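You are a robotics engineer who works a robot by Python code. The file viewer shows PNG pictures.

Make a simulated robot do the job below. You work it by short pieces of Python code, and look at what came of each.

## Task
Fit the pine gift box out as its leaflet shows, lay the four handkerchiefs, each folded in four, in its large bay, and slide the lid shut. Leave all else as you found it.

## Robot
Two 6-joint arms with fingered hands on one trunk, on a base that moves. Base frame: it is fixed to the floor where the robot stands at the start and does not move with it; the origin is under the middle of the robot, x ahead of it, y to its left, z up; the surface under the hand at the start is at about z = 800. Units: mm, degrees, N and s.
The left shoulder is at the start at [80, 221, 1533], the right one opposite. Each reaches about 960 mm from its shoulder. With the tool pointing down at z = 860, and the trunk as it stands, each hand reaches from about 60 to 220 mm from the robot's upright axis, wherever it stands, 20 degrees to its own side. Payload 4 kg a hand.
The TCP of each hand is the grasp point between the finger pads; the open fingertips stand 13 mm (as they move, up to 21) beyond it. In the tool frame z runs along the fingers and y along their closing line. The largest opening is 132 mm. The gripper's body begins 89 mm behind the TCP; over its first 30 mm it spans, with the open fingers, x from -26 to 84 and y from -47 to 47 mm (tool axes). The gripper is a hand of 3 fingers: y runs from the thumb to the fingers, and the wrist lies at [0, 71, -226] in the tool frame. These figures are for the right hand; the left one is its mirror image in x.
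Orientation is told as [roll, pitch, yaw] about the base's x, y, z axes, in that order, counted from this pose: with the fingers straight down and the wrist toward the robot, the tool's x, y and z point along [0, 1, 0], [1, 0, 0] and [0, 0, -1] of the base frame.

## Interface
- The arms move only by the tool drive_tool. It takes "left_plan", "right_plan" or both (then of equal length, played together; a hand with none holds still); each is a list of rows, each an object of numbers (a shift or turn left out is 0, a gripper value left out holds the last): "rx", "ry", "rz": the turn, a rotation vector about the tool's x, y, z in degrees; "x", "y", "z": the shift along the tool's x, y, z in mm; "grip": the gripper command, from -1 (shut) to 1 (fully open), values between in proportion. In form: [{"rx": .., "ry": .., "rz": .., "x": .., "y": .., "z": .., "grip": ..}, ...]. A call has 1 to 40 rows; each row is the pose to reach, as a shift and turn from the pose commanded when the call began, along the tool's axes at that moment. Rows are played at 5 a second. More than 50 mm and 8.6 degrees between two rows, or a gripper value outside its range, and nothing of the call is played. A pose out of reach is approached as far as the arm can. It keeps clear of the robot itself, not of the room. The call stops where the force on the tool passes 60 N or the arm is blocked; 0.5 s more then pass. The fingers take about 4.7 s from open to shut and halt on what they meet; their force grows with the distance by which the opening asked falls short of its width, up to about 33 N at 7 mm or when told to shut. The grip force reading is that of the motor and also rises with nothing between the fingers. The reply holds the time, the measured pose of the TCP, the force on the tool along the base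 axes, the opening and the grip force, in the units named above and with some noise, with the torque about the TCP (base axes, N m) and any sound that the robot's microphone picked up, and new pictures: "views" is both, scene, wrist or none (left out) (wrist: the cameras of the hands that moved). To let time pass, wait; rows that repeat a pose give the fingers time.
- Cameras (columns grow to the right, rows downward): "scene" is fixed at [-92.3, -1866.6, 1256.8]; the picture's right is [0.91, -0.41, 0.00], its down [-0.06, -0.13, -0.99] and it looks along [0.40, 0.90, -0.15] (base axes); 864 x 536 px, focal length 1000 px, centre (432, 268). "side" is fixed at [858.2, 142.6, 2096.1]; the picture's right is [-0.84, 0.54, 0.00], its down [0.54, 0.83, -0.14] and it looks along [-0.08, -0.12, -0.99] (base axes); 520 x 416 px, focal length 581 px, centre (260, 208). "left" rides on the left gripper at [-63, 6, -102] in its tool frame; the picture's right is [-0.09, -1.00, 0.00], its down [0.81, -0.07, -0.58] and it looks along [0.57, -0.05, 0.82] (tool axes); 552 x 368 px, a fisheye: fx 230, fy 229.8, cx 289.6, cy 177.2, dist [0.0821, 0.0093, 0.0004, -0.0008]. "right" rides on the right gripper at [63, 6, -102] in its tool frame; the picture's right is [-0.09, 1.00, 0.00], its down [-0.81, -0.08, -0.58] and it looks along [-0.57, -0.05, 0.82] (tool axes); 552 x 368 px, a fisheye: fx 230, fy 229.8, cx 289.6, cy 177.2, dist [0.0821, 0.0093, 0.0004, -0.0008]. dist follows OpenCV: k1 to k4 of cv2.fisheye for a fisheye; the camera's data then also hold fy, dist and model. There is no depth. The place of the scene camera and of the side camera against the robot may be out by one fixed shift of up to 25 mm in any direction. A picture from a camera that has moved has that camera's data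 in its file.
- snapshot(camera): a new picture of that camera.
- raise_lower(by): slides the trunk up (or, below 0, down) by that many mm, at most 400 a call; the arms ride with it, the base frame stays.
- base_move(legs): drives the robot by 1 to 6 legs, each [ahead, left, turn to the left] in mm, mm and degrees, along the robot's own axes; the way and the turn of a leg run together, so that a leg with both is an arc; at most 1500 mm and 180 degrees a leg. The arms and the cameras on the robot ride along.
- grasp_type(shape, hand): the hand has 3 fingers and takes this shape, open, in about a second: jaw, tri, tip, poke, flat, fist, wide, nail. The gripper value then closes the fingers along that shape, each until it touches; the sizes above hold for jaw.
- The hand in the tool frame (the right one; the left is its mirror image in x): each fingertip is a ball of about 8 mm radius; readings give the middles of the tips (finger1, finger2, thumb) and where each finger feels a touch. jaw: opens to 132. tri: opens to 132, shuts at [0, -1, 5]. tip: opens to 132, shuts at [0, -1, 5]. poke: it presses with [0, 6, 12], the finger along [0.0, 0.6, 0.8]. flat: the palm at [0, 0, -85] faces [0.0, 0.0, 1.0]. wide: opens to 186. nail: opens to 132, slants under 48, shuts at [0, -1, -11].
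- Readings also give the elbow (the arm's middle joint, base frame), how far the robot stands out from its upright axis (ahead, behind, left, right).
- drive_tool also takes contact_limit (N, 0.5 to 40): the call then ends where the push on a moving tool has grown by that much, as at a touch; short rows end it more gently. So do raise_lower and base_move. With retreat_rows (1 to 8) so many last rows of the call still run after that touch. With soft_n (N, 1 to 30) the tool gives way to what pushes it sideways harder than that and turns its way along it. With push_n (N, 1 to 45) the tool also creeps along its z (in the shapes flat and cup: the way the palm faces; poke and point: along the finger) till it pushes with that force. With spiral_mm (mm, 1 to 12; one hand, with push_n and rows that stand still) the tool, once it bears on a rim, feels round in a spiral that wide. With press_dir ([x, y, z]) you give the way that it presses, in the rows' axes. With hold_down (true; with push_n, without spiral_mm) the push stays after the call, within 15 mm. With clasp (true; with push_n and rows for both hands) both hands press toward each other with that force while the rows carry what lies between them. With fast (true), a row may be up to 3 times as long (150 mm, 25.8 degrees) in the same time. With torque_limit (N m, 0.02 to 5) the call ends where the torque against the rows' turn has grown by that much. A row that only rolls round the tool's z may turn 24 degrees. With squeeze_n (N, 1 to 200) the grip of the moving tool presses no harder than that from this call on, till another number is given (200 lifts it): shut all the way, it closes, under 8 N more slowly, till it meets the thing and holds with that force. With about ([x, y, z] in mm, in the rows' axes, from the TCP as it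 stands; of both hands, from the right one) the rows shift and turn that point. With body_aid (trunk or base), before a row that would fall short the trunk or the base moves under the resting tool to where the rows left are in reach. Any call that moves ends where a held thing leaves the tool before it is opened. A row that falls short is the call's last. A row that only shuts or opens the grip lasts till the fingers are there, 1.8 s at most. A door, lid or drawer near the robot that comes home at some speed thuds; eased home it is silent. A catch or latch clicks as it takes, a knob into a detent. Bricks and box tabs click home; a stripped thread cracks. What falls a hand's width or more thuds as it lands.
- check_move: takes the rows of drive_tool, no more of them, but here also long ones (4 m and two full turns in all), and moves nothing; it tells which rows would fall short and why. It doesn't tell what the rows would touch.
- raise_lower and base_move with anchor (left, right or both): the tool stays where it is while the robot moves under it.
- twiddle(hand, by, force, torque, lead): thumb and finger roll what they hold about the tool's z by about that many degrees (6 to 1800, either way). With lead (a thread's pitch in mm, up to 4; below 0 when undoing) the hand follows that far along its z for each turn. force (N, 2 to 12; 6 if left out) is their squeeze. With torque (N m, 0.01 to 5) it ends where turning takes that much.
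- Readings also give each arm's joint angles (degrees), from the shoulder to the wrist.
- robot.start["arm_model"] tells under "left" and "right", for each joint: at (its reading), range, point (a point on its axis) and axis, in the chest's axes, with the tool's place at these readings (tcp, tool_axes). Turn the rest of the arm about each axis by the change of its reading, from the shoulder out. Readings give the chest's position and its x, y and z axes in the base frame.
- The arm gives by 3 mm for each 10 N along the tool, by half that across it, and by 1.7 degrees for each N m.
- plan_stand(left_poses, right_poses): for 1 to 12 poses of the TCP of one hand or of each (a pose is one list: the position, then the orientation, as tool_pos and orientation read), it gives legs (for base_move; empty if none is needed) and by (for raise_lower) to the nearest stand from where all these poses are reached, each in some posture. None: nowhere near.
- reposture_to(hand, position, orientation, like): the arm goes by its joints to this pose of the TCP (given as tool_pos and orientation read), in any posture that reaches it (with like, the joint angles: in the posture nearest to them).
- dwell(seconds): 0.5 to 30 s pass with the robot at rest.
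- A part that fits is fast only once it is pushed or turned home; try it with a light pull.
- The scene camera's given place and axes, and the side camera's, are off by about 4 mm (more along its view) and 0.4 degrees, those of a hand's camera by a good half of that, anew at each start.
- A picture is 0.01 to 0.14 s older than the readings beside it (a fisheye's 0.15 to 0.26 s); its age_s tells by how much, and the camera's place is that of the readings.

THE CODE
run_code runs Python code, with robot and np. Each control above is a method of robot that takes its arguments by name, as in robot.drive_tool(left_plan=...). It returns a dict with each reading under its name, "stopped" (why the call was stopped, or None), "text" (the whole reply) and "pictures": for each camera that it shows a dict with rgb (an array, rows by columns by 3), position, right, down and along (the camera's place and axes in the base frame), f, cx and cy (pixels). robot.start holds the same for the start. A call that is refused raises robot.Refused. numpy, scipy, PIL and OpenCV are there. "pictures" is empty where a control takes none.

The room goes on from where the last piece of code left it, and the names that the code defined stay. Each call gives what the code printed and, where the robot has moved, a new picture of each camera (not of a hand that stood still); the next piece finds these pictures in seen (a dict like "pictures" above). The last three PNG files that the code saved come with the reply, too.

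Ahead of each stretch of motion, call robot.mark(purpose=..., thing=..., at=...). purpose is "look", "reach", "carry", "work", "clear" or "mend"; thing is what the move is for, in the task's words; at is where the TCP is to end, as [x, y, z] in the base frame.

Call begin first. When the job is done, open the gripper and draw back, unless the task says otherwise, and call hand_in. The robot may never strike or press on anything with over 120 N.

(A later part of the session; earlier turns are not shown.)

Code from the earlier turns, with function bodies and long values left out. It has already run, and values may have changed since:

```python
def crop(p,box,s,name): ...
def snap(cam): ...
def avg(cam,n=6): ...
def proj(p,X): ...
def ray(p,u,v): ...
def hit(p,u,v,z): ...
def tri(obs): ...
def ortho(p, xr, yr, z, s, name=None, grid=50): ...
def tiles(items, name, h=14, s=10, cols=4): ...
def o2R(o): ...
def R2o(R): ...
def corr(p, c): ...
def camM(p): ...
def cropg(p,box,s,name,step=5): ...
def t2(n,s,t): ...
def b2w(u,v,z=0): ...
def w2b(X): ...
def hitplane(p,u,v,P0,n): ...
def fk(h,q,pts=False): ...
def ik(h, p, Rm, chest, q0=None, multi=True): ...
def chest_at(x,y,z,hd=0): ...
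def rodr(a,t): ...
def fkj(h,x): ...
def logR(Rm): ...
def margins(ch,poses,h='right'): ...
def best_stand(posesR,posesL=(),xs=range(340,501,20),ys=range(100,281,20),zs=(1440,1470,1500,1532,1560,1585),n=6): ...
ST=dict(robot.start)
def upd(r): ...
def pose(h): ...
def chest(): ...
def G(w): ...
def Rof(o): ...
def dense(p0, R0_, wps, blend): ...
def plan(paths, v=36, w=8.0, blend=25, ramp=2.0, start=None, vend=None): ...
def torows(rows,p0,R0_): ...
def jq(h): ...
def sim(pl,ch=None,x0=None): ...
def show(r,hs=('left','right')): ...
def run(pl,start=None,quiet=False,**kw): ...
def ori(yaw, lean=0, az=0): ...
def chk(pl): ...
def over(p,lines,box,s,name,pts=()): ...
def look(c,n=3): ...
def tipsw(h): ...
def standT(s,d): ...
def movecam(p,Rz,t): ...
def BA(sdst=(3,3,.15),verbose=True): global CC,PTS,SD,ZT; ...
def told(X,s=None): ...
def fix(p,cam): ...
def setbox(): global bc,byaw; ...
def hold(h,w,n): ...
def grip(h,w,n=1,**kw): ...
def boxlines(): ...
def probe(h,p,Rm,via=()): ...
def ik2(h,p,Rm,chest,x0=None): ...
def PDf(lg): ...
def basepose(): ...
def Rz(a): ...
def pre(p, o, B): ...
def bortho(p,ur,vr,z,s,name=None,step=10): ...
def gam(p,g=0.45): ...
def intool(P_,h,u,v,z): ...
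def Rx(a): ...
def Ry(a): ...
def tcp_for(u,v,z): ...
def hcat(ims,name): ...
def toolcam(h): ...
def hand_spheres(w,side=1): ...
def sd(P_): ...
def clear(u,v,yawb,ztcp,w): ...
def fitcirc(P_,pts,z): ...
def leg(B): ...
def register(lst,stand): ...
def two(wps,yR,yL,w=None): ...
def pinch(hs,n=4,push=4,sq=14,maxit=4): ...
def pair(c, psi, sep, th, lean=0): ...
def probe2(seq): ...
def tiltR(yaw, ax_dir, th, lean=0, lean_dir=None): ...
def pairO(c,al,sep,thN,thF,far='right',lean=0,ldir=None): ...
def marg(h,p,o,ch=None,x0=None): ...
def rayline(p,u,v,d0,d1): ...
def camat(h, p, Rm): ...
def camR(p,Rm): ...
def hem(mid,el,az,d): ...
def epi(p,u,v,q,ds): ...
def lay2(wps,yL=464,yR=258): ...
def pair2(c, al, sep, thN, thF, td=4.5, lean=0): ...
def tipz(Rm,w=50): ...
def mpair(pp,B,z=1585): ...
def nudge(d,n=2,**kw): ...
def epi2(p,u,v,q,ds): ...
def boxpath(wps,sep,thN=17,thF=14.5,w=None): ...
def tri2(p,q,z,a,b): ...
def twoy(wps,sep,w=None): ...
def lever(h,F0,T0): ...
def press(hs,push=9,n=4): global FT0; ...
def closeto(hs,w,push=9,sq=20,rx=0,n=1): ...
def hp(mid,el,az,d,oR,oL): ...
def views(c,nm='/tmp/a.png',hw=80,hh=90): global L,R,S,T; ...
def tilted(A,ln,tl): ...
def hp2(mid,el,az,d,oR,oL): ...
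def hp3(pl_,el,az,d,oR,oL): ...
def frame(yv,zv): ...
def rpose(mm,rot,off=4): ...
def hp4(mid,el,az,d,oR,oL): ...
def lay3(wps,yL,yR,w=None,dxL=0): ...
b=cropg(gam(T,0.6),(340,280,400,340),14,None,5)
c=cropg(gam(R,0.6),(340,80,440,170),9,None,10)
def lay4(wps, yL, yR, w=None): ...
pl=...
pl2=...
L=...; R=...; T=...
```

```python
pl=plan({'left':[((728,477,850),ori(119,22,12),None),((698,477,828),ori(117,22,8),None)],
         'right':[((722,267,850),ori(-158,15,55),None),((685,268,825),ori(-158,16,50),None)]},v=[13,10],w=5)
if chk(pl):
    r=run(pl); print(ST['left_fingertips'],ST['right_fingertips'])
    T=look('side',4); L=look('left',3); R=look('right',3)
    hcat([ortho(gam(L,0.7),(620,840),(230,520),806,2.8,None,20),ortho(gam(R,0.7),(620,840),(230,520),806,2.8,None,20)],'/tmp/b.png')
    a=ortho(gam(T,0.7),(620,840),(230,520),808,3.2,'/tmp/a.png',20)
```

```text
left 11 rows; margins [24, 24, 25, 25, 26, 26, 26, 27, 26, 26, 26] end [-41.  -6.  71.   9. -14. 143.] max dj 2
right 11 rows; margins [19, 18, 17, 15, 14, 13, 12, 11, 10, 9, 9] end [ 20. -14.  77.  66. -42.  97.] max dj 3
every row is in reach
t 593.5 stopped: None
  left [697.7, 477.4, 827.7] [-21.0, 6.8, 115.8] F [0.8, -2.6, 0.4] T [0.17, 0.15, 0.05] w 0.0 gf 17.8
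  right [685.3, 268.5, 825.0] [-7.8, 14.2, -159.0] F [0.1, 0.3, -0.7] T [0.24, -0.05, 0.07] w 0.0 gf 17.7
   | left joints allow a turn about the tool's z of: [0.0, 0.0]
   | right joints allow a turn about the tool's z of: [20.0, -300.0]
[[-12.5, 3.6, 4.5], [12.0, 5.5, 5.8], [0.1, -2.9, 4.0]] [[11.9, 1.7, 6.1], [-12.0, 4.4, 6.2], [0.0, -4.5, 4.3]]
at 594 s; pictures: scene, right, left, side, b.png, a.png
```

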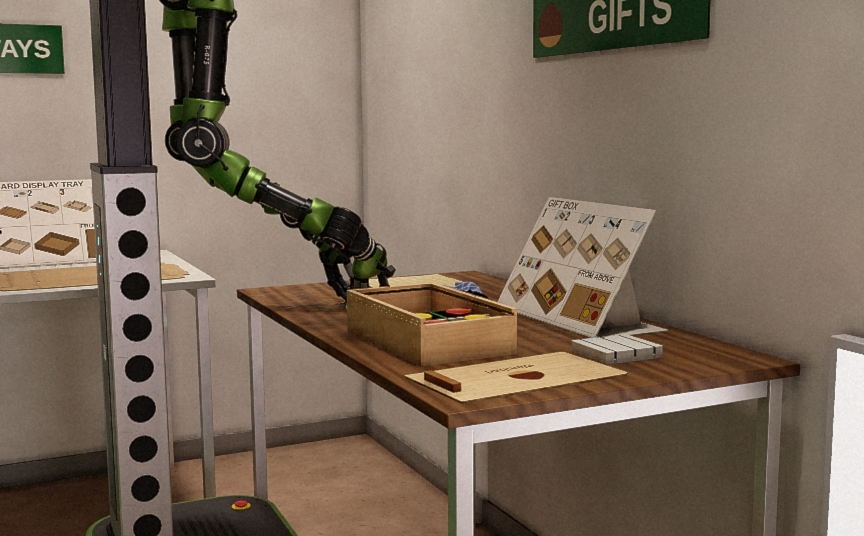

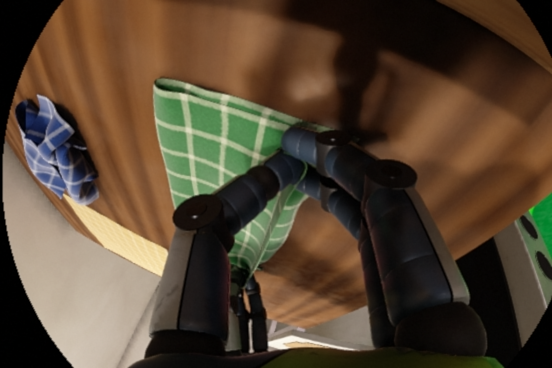

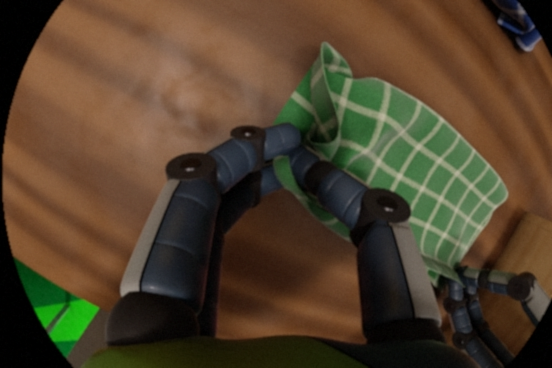

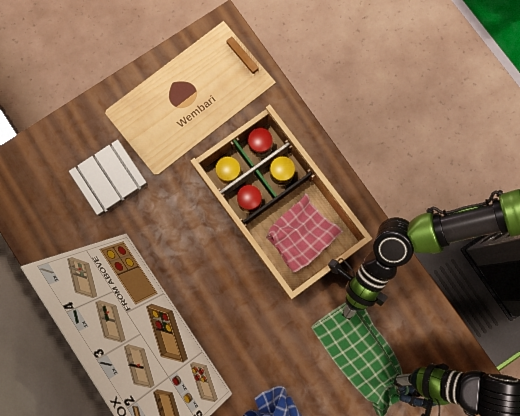

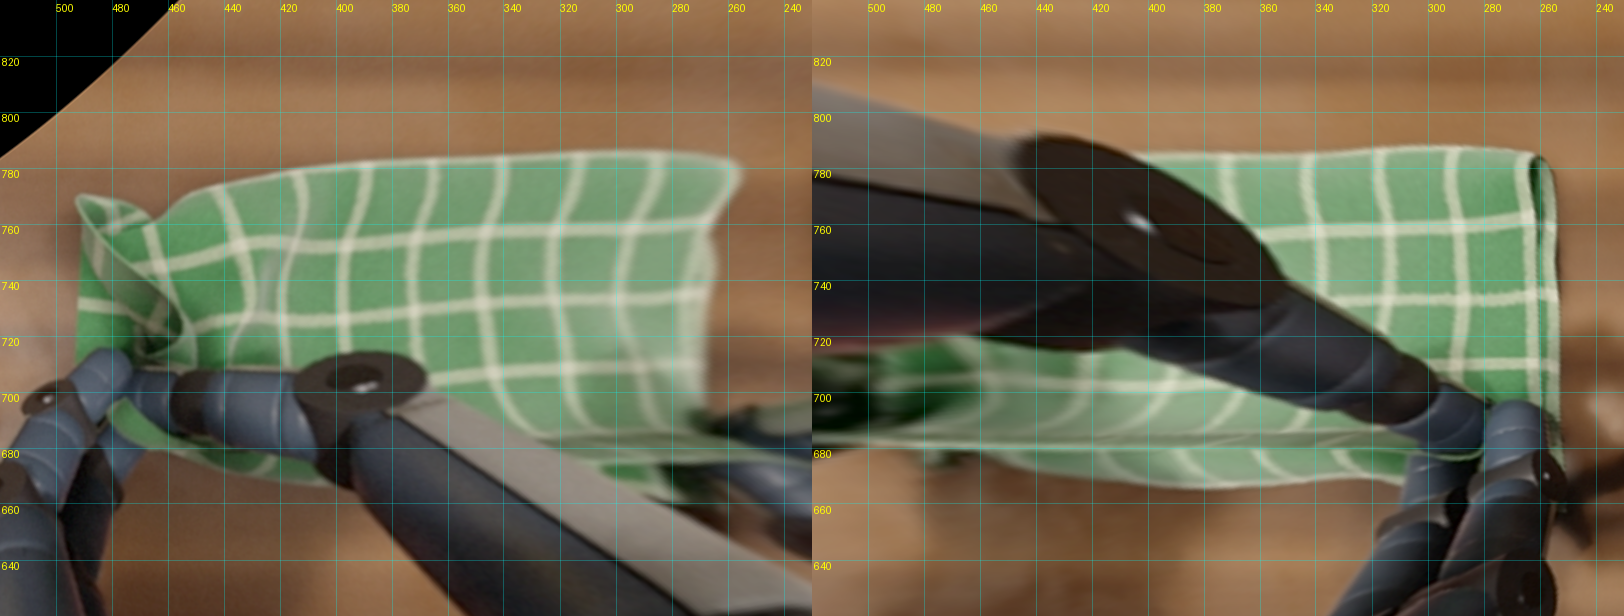

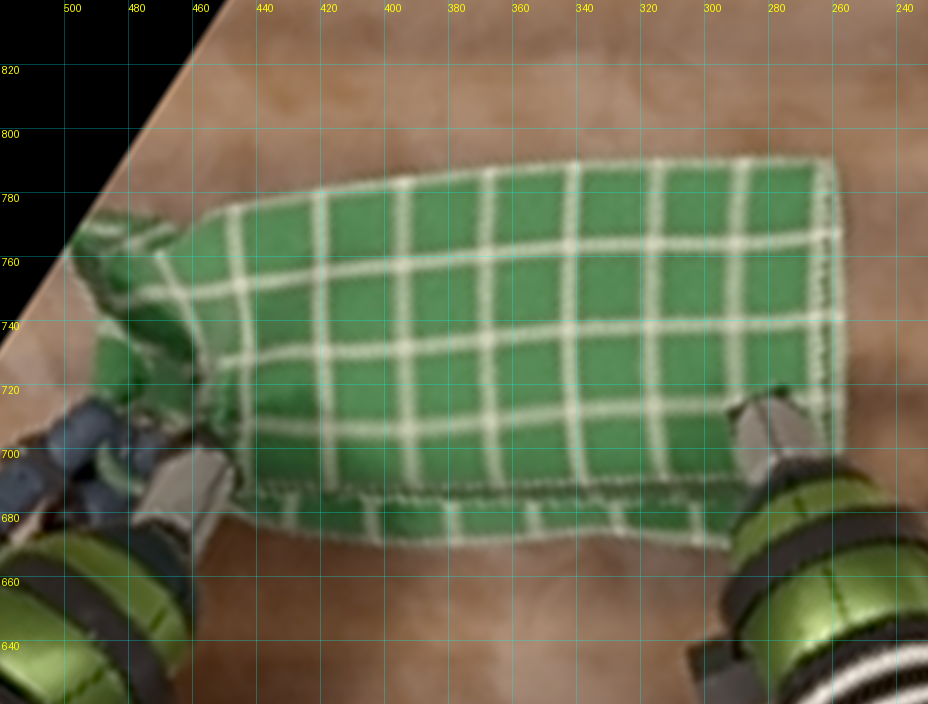

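```python
robot.mark(purpose='clear',thing='green handkerchief',at=[685,268,875])
r=upd(robot.drive_tool(left_plan=[{'grip':G(34)}],right_plan=[{'grip':G(34)}])); show(r)
pR,oR=pose('right'); pL,oL=pose('left')
(pr,orr),(pl_,ol)=pair2((727,372,885),0,80,16,14,td=-4)
pl=plan({'right':[(pR+[2,0,45],oR,40),((735,300,890),ori(-125,8,120),50),(pr+[0,-12,0],orr,50)],
         'left':[(pL+[0,0,45],oL,40),((690,440,890),ori(104,20,8),50),(pl_+[0,12,0],ol,50)]},v=[16,24,20],w=8)
robot.mark(purpose='reach',thing='green handkerchief',at=[767,372,815])
if chk(pl):
    r=run(pl)
    T=look('side',4); L=look('left',3); R=look('right',3)
    hcat([ortho(gam(L,0.7),(620,840),(230,520),808,2.8,None,20),ortho(gam(R,0.7),(620,840),(230,520),808,2.8,None,20)],'/tmp/b.png')
    a=ortho(gam(T,0.7),(620,840),(230,520),808,3.2,'/tmp/a.png',20)
```

```text
t 594.7 stopped: None
  left [697.4, 477.5, 827.7] [-21.0, 6.8, 115.8] F [0.9, -1.0, 0.4] T [0.18, 0.17, 0.03] w 34.6 gf 0.1
  right [685.3, 268.2, 825.1] [-7.8, 14.1, -159.0] F [0.0, -1.2, -0.9] T [0.19, -0.05, 0.05] w 35.5 gf 0.1
   | left_mean force: [0.76, -1.48, 0.54]
   | right_mean force: [0.0, -0.71, -0.88]
   | left joints allow a turn about the tool's z of: [0.0, 0.0]
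   | right joints allow a turn about the tool's z of: [20.0, -300.0]
right 14 rows; margins [9, 8, 7, 7, 11, 15, 19, 24, 28, 33, 32, 29, 27, 26] end [ -4.  16.  58.  37. -87.  92.] max dj 6
left 14 rows; margins [26, 25, 23, 23, 23, 24, 25, 26, 27, 29, 31, 33, 34, 35] end [-47.   3.  76.  20. -43. 121.] max dj 5
every row is in reach
t 598.0 stopped: None
  right [766.3, 359.6, 885.0] [-13.7, -4.1, -89.2] F [0.9, 2.1, 0.3] T [-0.34, 0.12, 0.1] w 50.2 gf 0.0
  left [687.2, 383.7, 885.7] [-16.0, -3.8, 91.3] F [0.3, -0.4, 0.3] T [0.09, 0.07, -0.01] w 49.3 gf 0.1
   | left joints allow a turn about the tool's z of: [80.0, -20.0]
   | right joints allow a turn about the tool's z of: [70.0, -70.0]
at 598 s; pictures: scene, right, left, side, b.png, a.png
```

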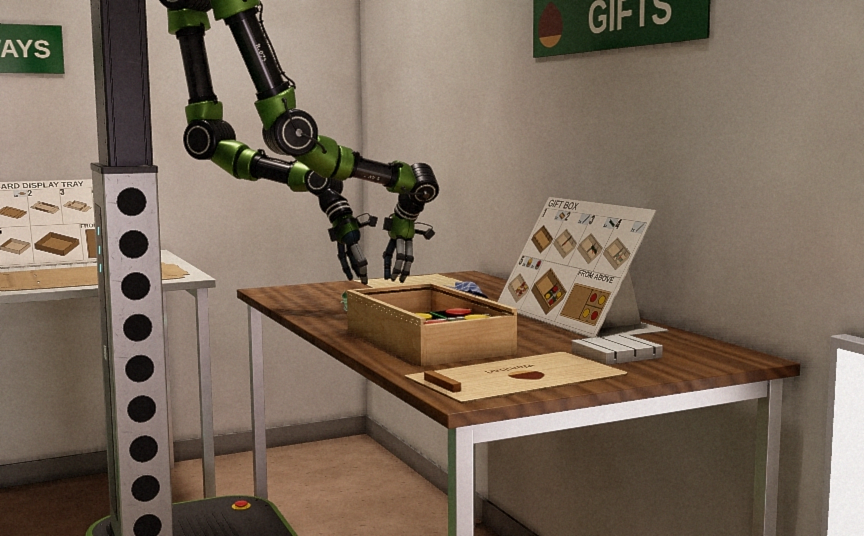

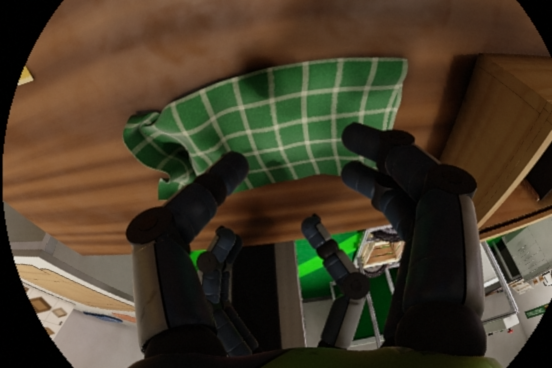

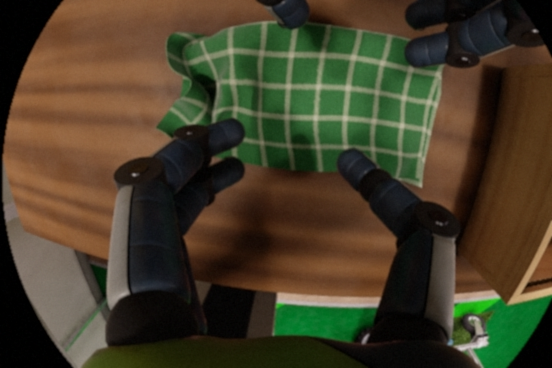

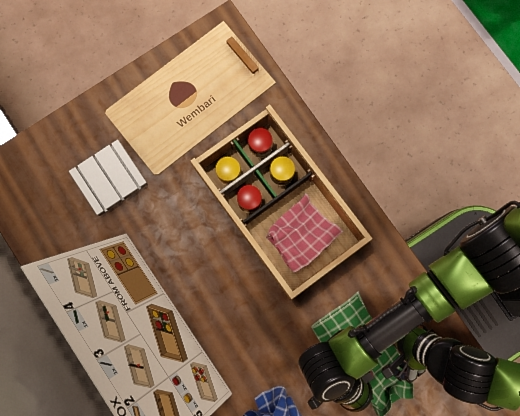

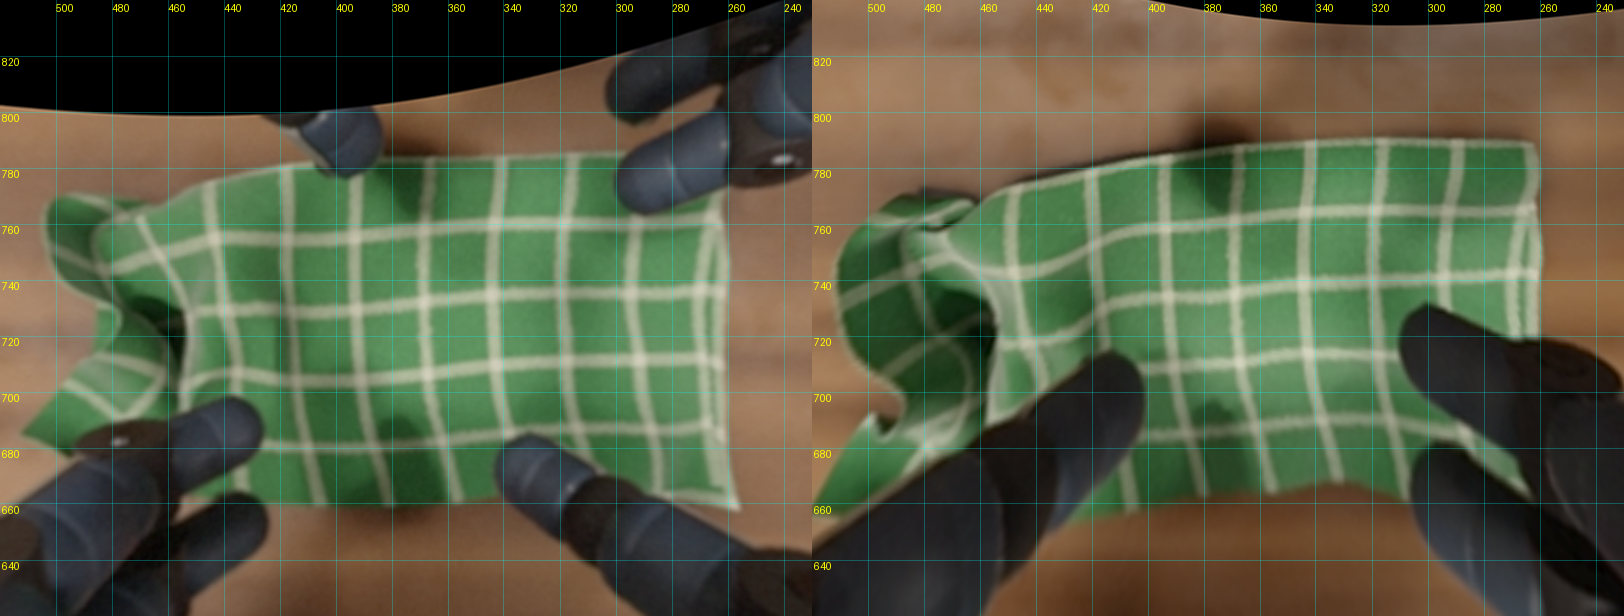

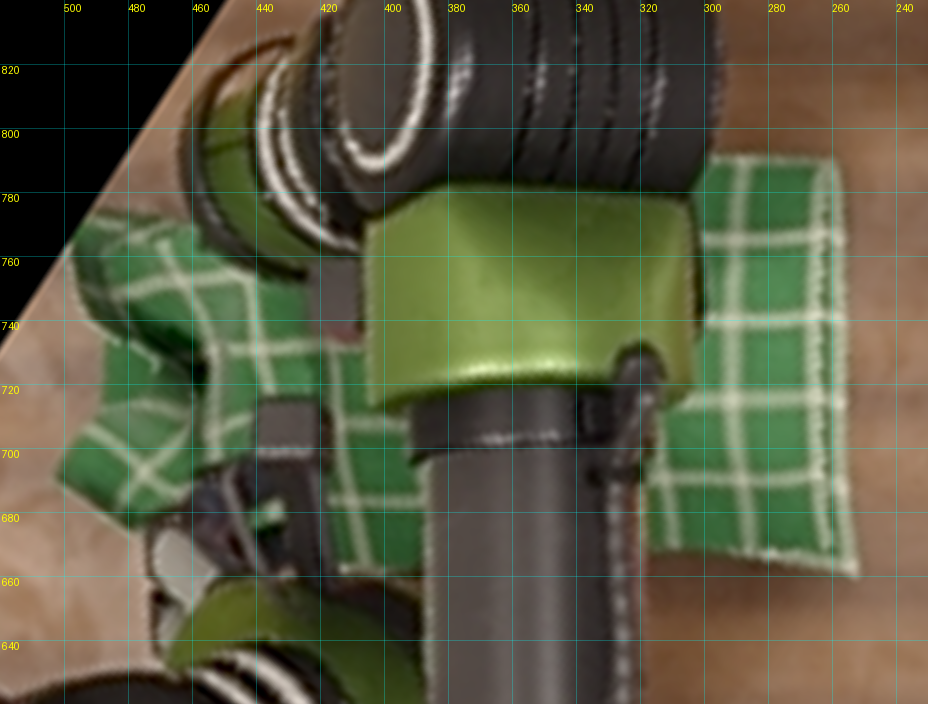

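```python
def pp(z,c=(724,385),sep=77,td=-4,w=None,al=0):
    (pr,orr),(pl_,ol)=pair2((c[0],c[1],z),al,sep,16,14,td=td); return (pr,orr,w),(pl_,ol,w)
W=[pp(852,w=50),pp(822,w=50)]
pl=plan({'right':[w[0] for w in W],'left':[w[1] for w in W]},v=[18,12],w=6)
if chk(pl):
    r=run(pl)
    r=press(['left','right'],push=5,n=5)
    L=look('left',3); R=look('right',3)
    hcat([cropg(gam(L,0.6),(100,0,500,300),2.3,None,20),cropg(gam(R,0.6),(100,0,500,300),2.3,None,20)],'/tmp/b.png')
```

```text
right 7 rows; margins [27, 29, 32, 35, 36, 32, 30] end [ -7.  24.  34.  40. -72.  84.] max dj 5
left 7 rows; margins [35, 35, 36, 37, 38, 39, 39] end [-47.   7.  59.  27. -32. 114.] max dj 4
every row is in reach
t 599.8 stopped: None
  right [762.8, 385.0, 821.7] [-14.3, -3.9, -89.2] F [1.3, 2.3, 1.0] T [-0.36, 0.15, 0.14] w 50.2 gf 0.0
  left [685.6, 385.3, 821.7] [-15.9, -3.8, 90.8] F [0.5, -0.7, 0.7] T [0.14, 0.12, 0.0] w 49.3 gf 0.1
   | left joints allow a turn about the tool's z of: [80.0, -10.0]
   | right joints allow a turn about the tool's z of: [70.0, -10.0]
left z 817.1 Fz, lever x, lever y(+fingers) (6.2, 1, -37) [None, None, [5.0, -36.7, 15.1]] [[-11.9, 33.8, 6.1], [12.7, 33.2, 6.6], [0.6, -33.4, 5.4]]
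right z 817.3 Fz, lever x, lever y(+fingers) (4.2, -17, -20) [None, None, [4.5, -37.2, 14.9]] [[11.3, 32.6, 5.3], [-12.2, 33.1, 4.5], [-0.8, -33.8, 3.2]]
at 603 s; pictures: scene, right, left, side, b.png
```

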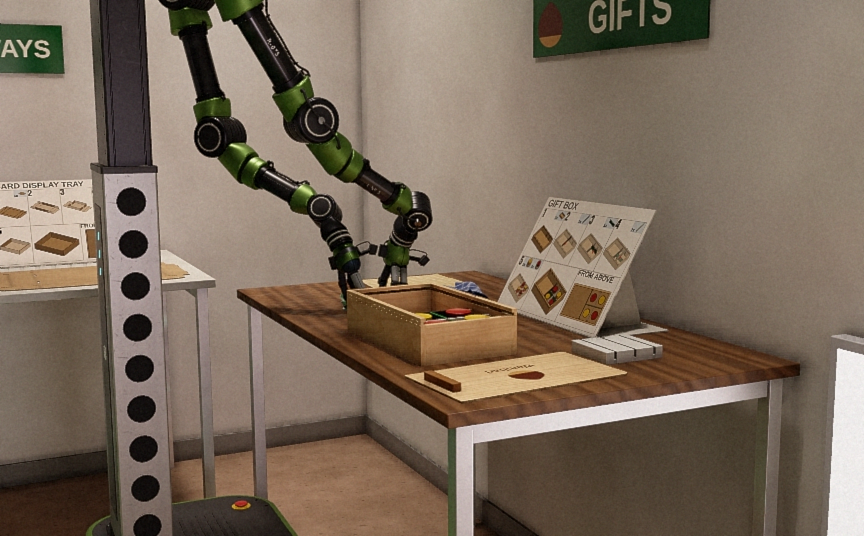

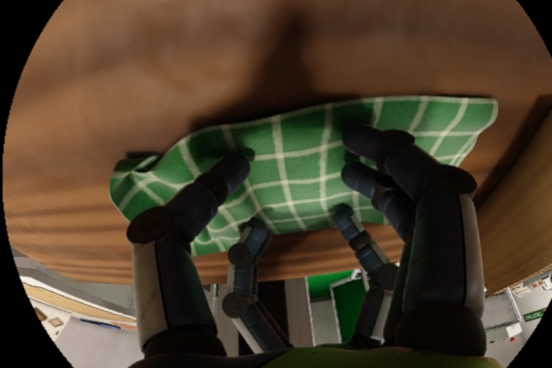

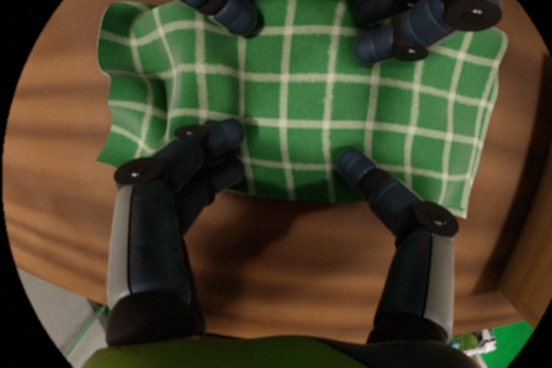

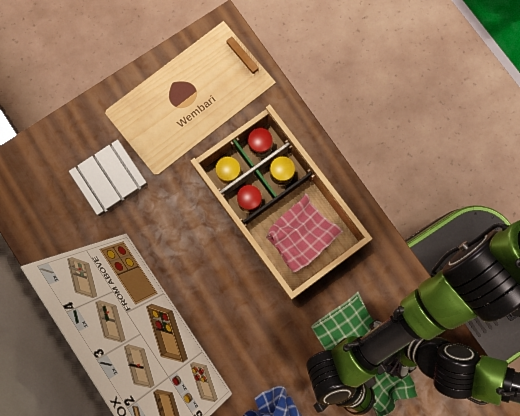

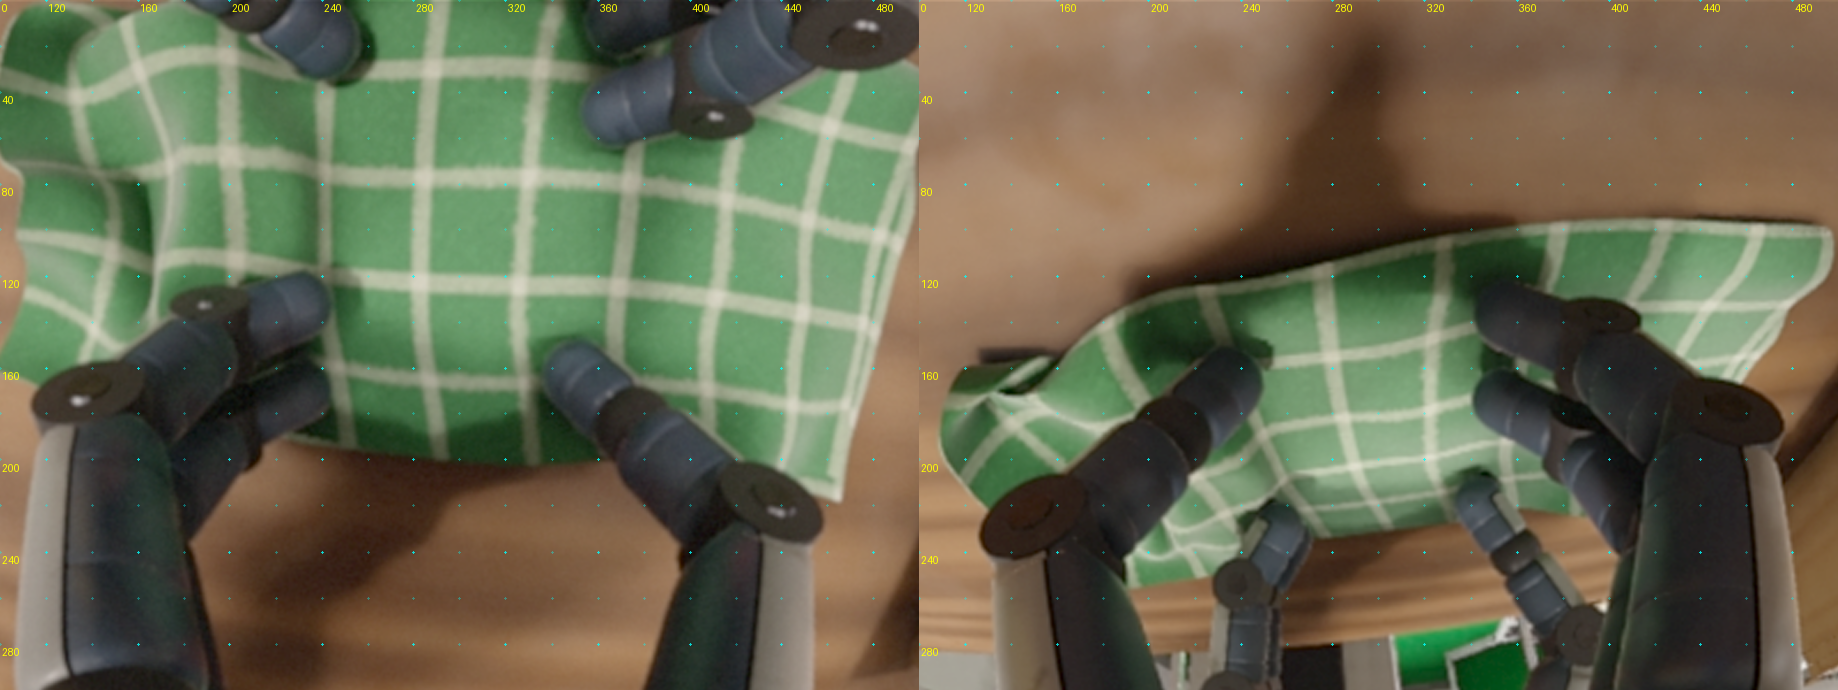

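```python
r=upd(robot.drive_tool(left_plan=[{'rx':1.3}]*3,right_plan=[{'rx':0.9}]*3,push_n=6))
for h in ('left','right'): print(h,pose(h)[0][2],lever(h,*FT0[h]),r.get(h+'_touch'))
r=closeto(['left','right'],0,push=5,sq=16,n=3)
L=look('left',3); R=look('right',3)
hcat([cropg(gam(L,0.6),(100,0,500,300),2.3,None,20),cropg(gam(R,0.6),(100,0,500,300),2.3,None,20)],'/tmp/b.png')
```

```text
left 816.4 (6.0, -1, 5) [None, [15.1, 33.2, 14.2], [4.9, -38.8, 13.7]]
right 816.6 (2.4, -26, -67) [None, None, [4.7, -36.7, 13.9]]
left z 815.7 w 0.0 gf 16.3 (5.0, -1, 4) None [[-12.2, 6.0, 6.8], [12.3, 15.9, 2.5], [0.0, -2.7, 3.6]]
right z 817.8 w 0.0 gf 16.2 (2.0, 34, -81) None [[12.4, 8.1, 4.9], [-13.0, 5.9, 6.1], [0.0, -7.4, 5.7]]
at 608 s; pictures: scene, right, left, side, b.png
```

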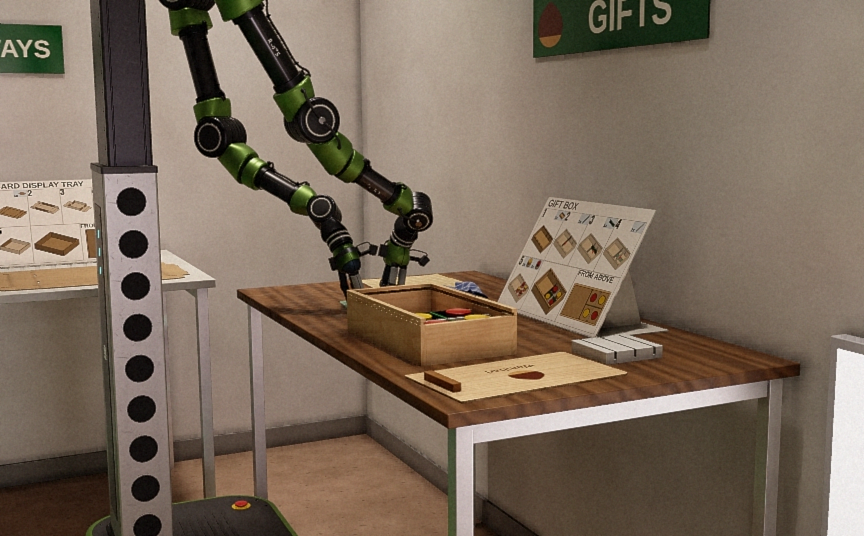

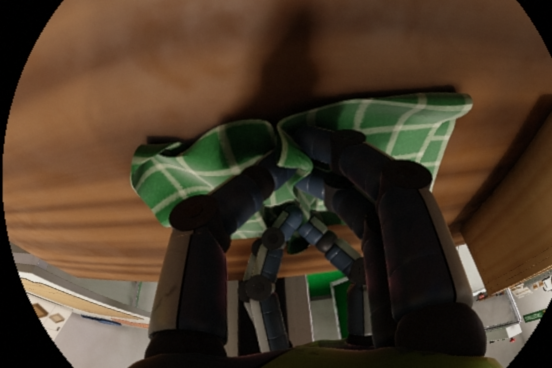

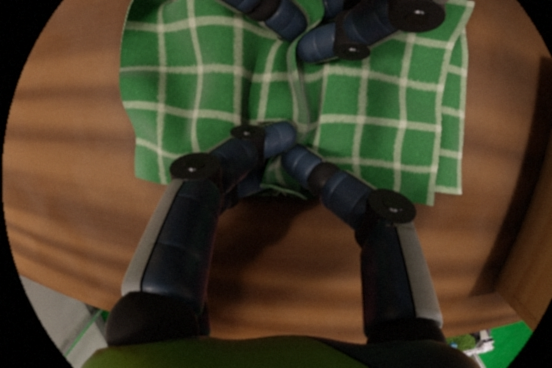

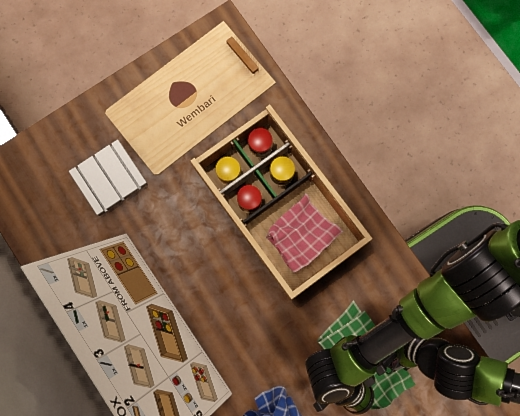

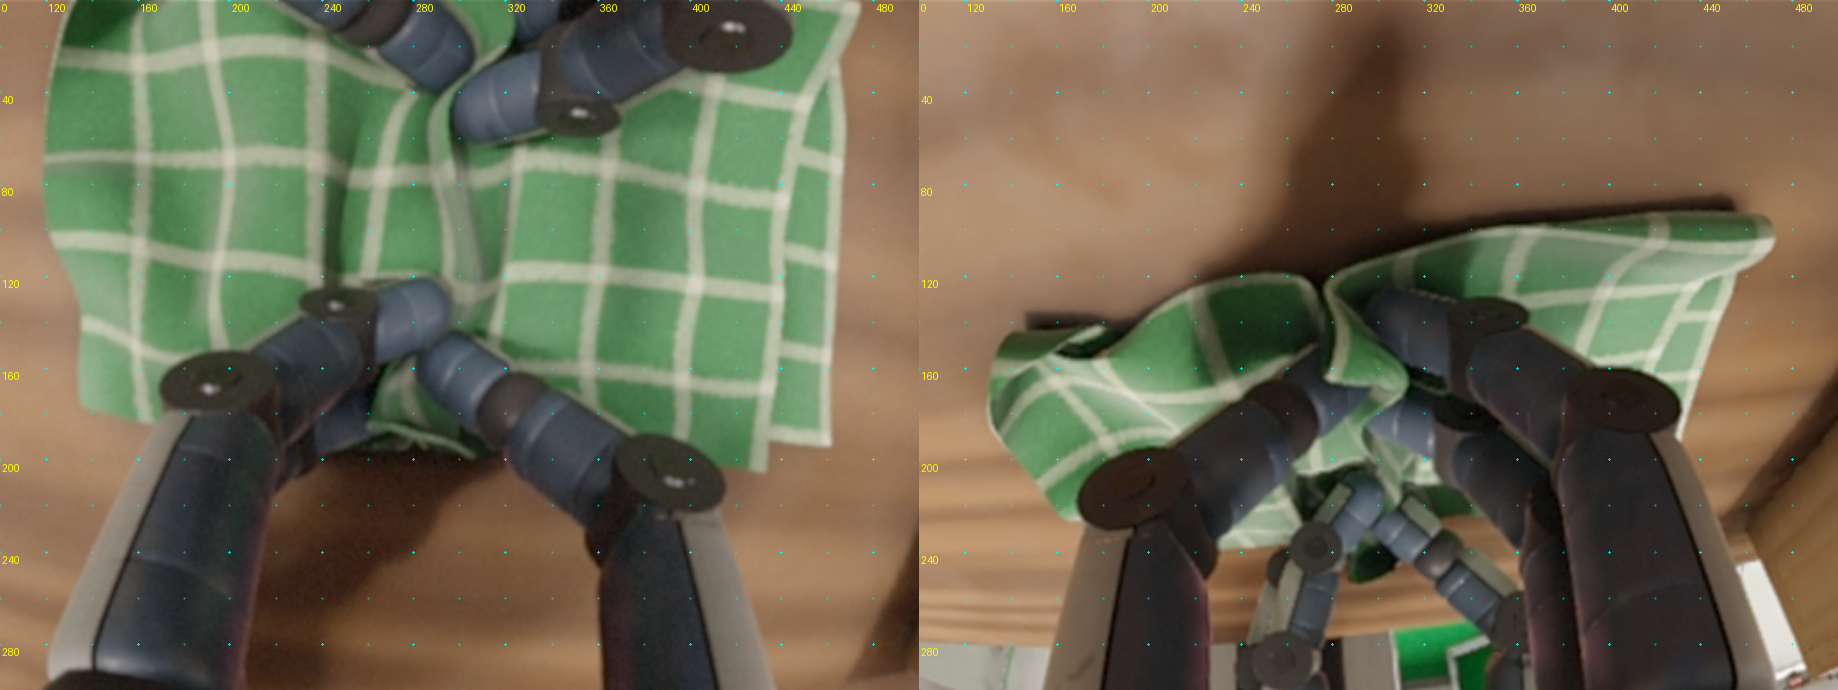

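```python
robot.mark(purpose='carry',thing='green handkerchief',at=[760,385,1000])
pR,oR=pose('right'); pL,oL=pose('left'); print(pR,pL)
W=[pp(850,c=(724,385),sep=75,td=-2),pp(900,c=(724,385),sep=74,td=0)]
pl=plan({'right':[w[0] for w in W],'left':[w[1] for w in W]},v=[8,14],w=5)
r=run(pl); print(ST['left_fingertips'],ST['right_fingertips'])
L=look('left',3); R=look('right',3); S=look('scene',3)
hcat([cropg(gam(L,0.6),(100,0,500,300),2.3,None,20),cropg(gam(R,0.6),(100,0,500,300),2.3,None,20)],'/tmp/b.png')
cropg(gam(S,0.6),(320,240,420,320),10,'/tmp/a.png',10)
```

```text
[760.2 385.1 817.8] [689.2 384.6 815.7]
t 610.9 stopped: None
  right [759.6, 384.0, 898.9] [-13.8, 0.0, -90.1] F [-1.0, 1.0, 0.1] T [-0.21, 0.24, 0.1] w 0.0 gf 15.8
  left [687.2, 385.9, 897.7] [-15.7, -0.2, 90.0] F [2.9, -0.3, -0.4] T [0.1, 0.02, 0.02] w 0.0 gf 16.2
   | left joints allow a turn about the tool's z of: [90.0, -30.0]
   | right joints allow a turn about the tool's z of: [70.0, -180.0]
[[-12.1, 7.0, 7.5], [11.9, 14.0, 2.2], [0.1, -0.7, 2.7]] [[12.4, 8.1, 4.9], [-13.0, 5.9, 6.1], [0.7, -7.0, 4.9]]
at 611 s; pictures: scene, right, left, side, b.png, a.png
```

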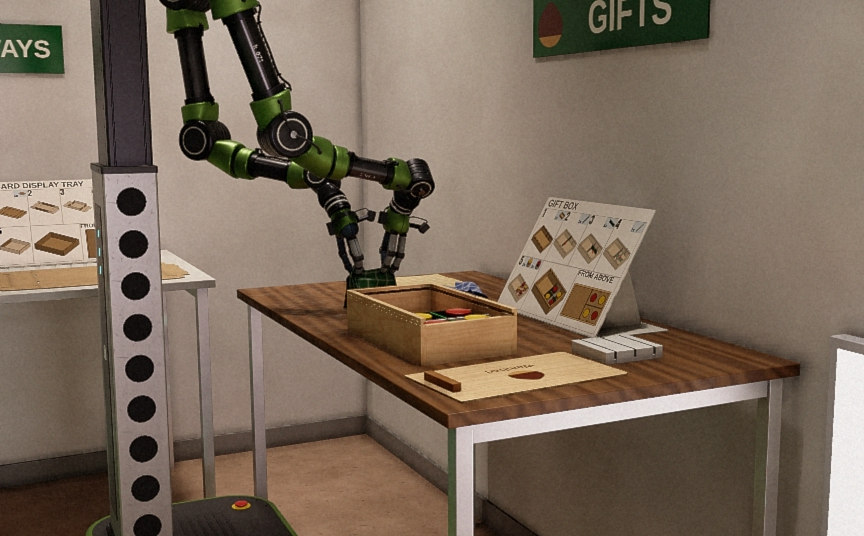

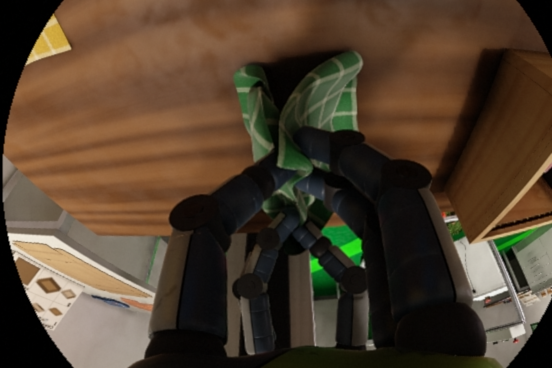

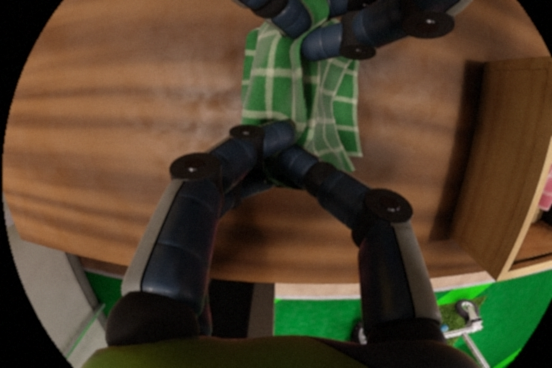

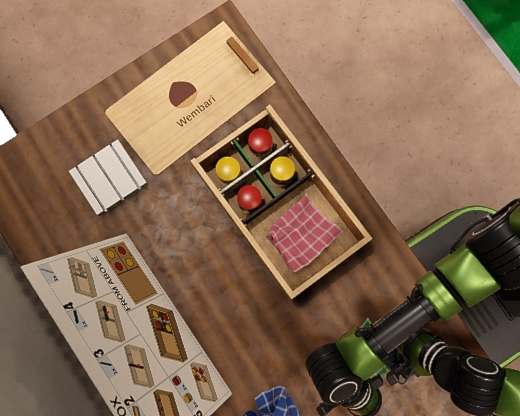

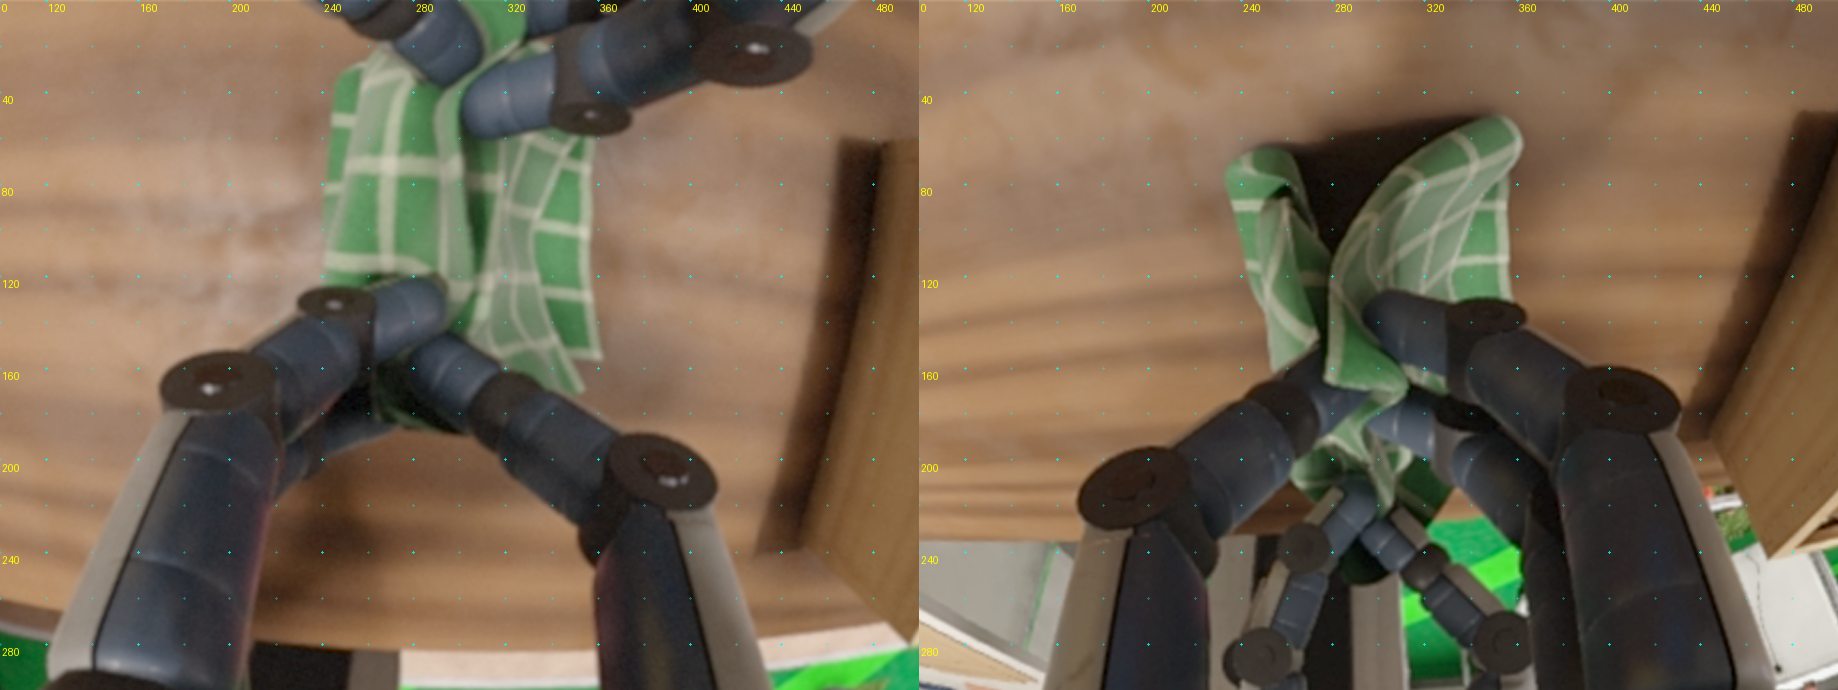

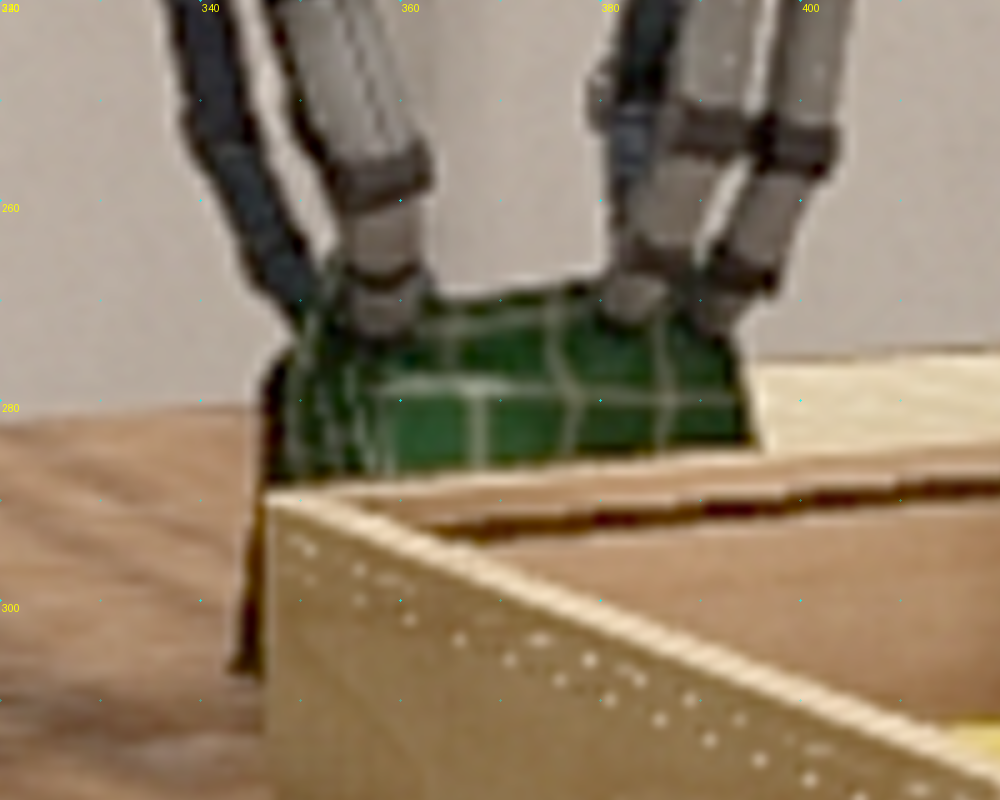

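```python
W=[pp(950,c=(722,383),sep=70,td=0),pp(1035,c=(712,372),sep=70,td=0)]
pl=plan({'right':[w[0] for w in W],'left':[w[1] for w in W]},v=[12,18],w=5)
if chk(pl):
    r=run(pl); print(ST['left_fingertips'],ST['right_fingertips']); r=upd(robot.dwell(seconds=0.7))
    L=look('left',3); R=look('right',3); S=look('scene',4)
    hcat([cropg(gam(L,0.6),(180,0,420,240),3.8,None,20),cropg(gam(R,0.6),(180,0,420,240),3.8,None,20)],'/tmp/b.png')
    cropg(gam(S,0.6),(320,195,420,295),10,'/tmp/a.png',10)
```

```text
right 12 rows; margins [25, 24, 22, 20, 19, 17, 15, 12, 10, 8, 6, 6] end [  -3.    9.   93.   43. -107.  110.] max dj 4
left 12 rows; margins [32, 32, 32, 31, 31, 31, 31, 30, 30, 31, 31, 31] end [-48.  -1. 104.  18. -64. 130.] max dj 3
every row is in reach
t 614.3 stopped: None
  right [748.5, 372.4, 1035.8] [-13.6, 0.1, -90.1] F [1.0, 1.4, 0.9] T [-0.29, 0.32, 0.14] w 0.0 gf 7.1
  left [676.7, 373.6, 1035.1] [-15.9, 0.5, 90.0] F [1.8, -0.5, -0.2] T [0.12, 0.05, 0.0] w 0.0 gf 6.7
   | left joints allow a turn about the tool's z of: [80.0, -30.0]
   | right joints allow a turn about the tool's z of: [70.0, -10.0]
[[-12.1, 7.0, 7.5], [11.7, 18.2, 3.5], [-0.2, -0.7, 2.5]] [[12.4, 8.1, 4.9], [-11.8, 5.8, 6.2], [0.7, -7.0, 4.9]]
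at 615 s; pictures: scene, right, left, side, b.png, a.png
```

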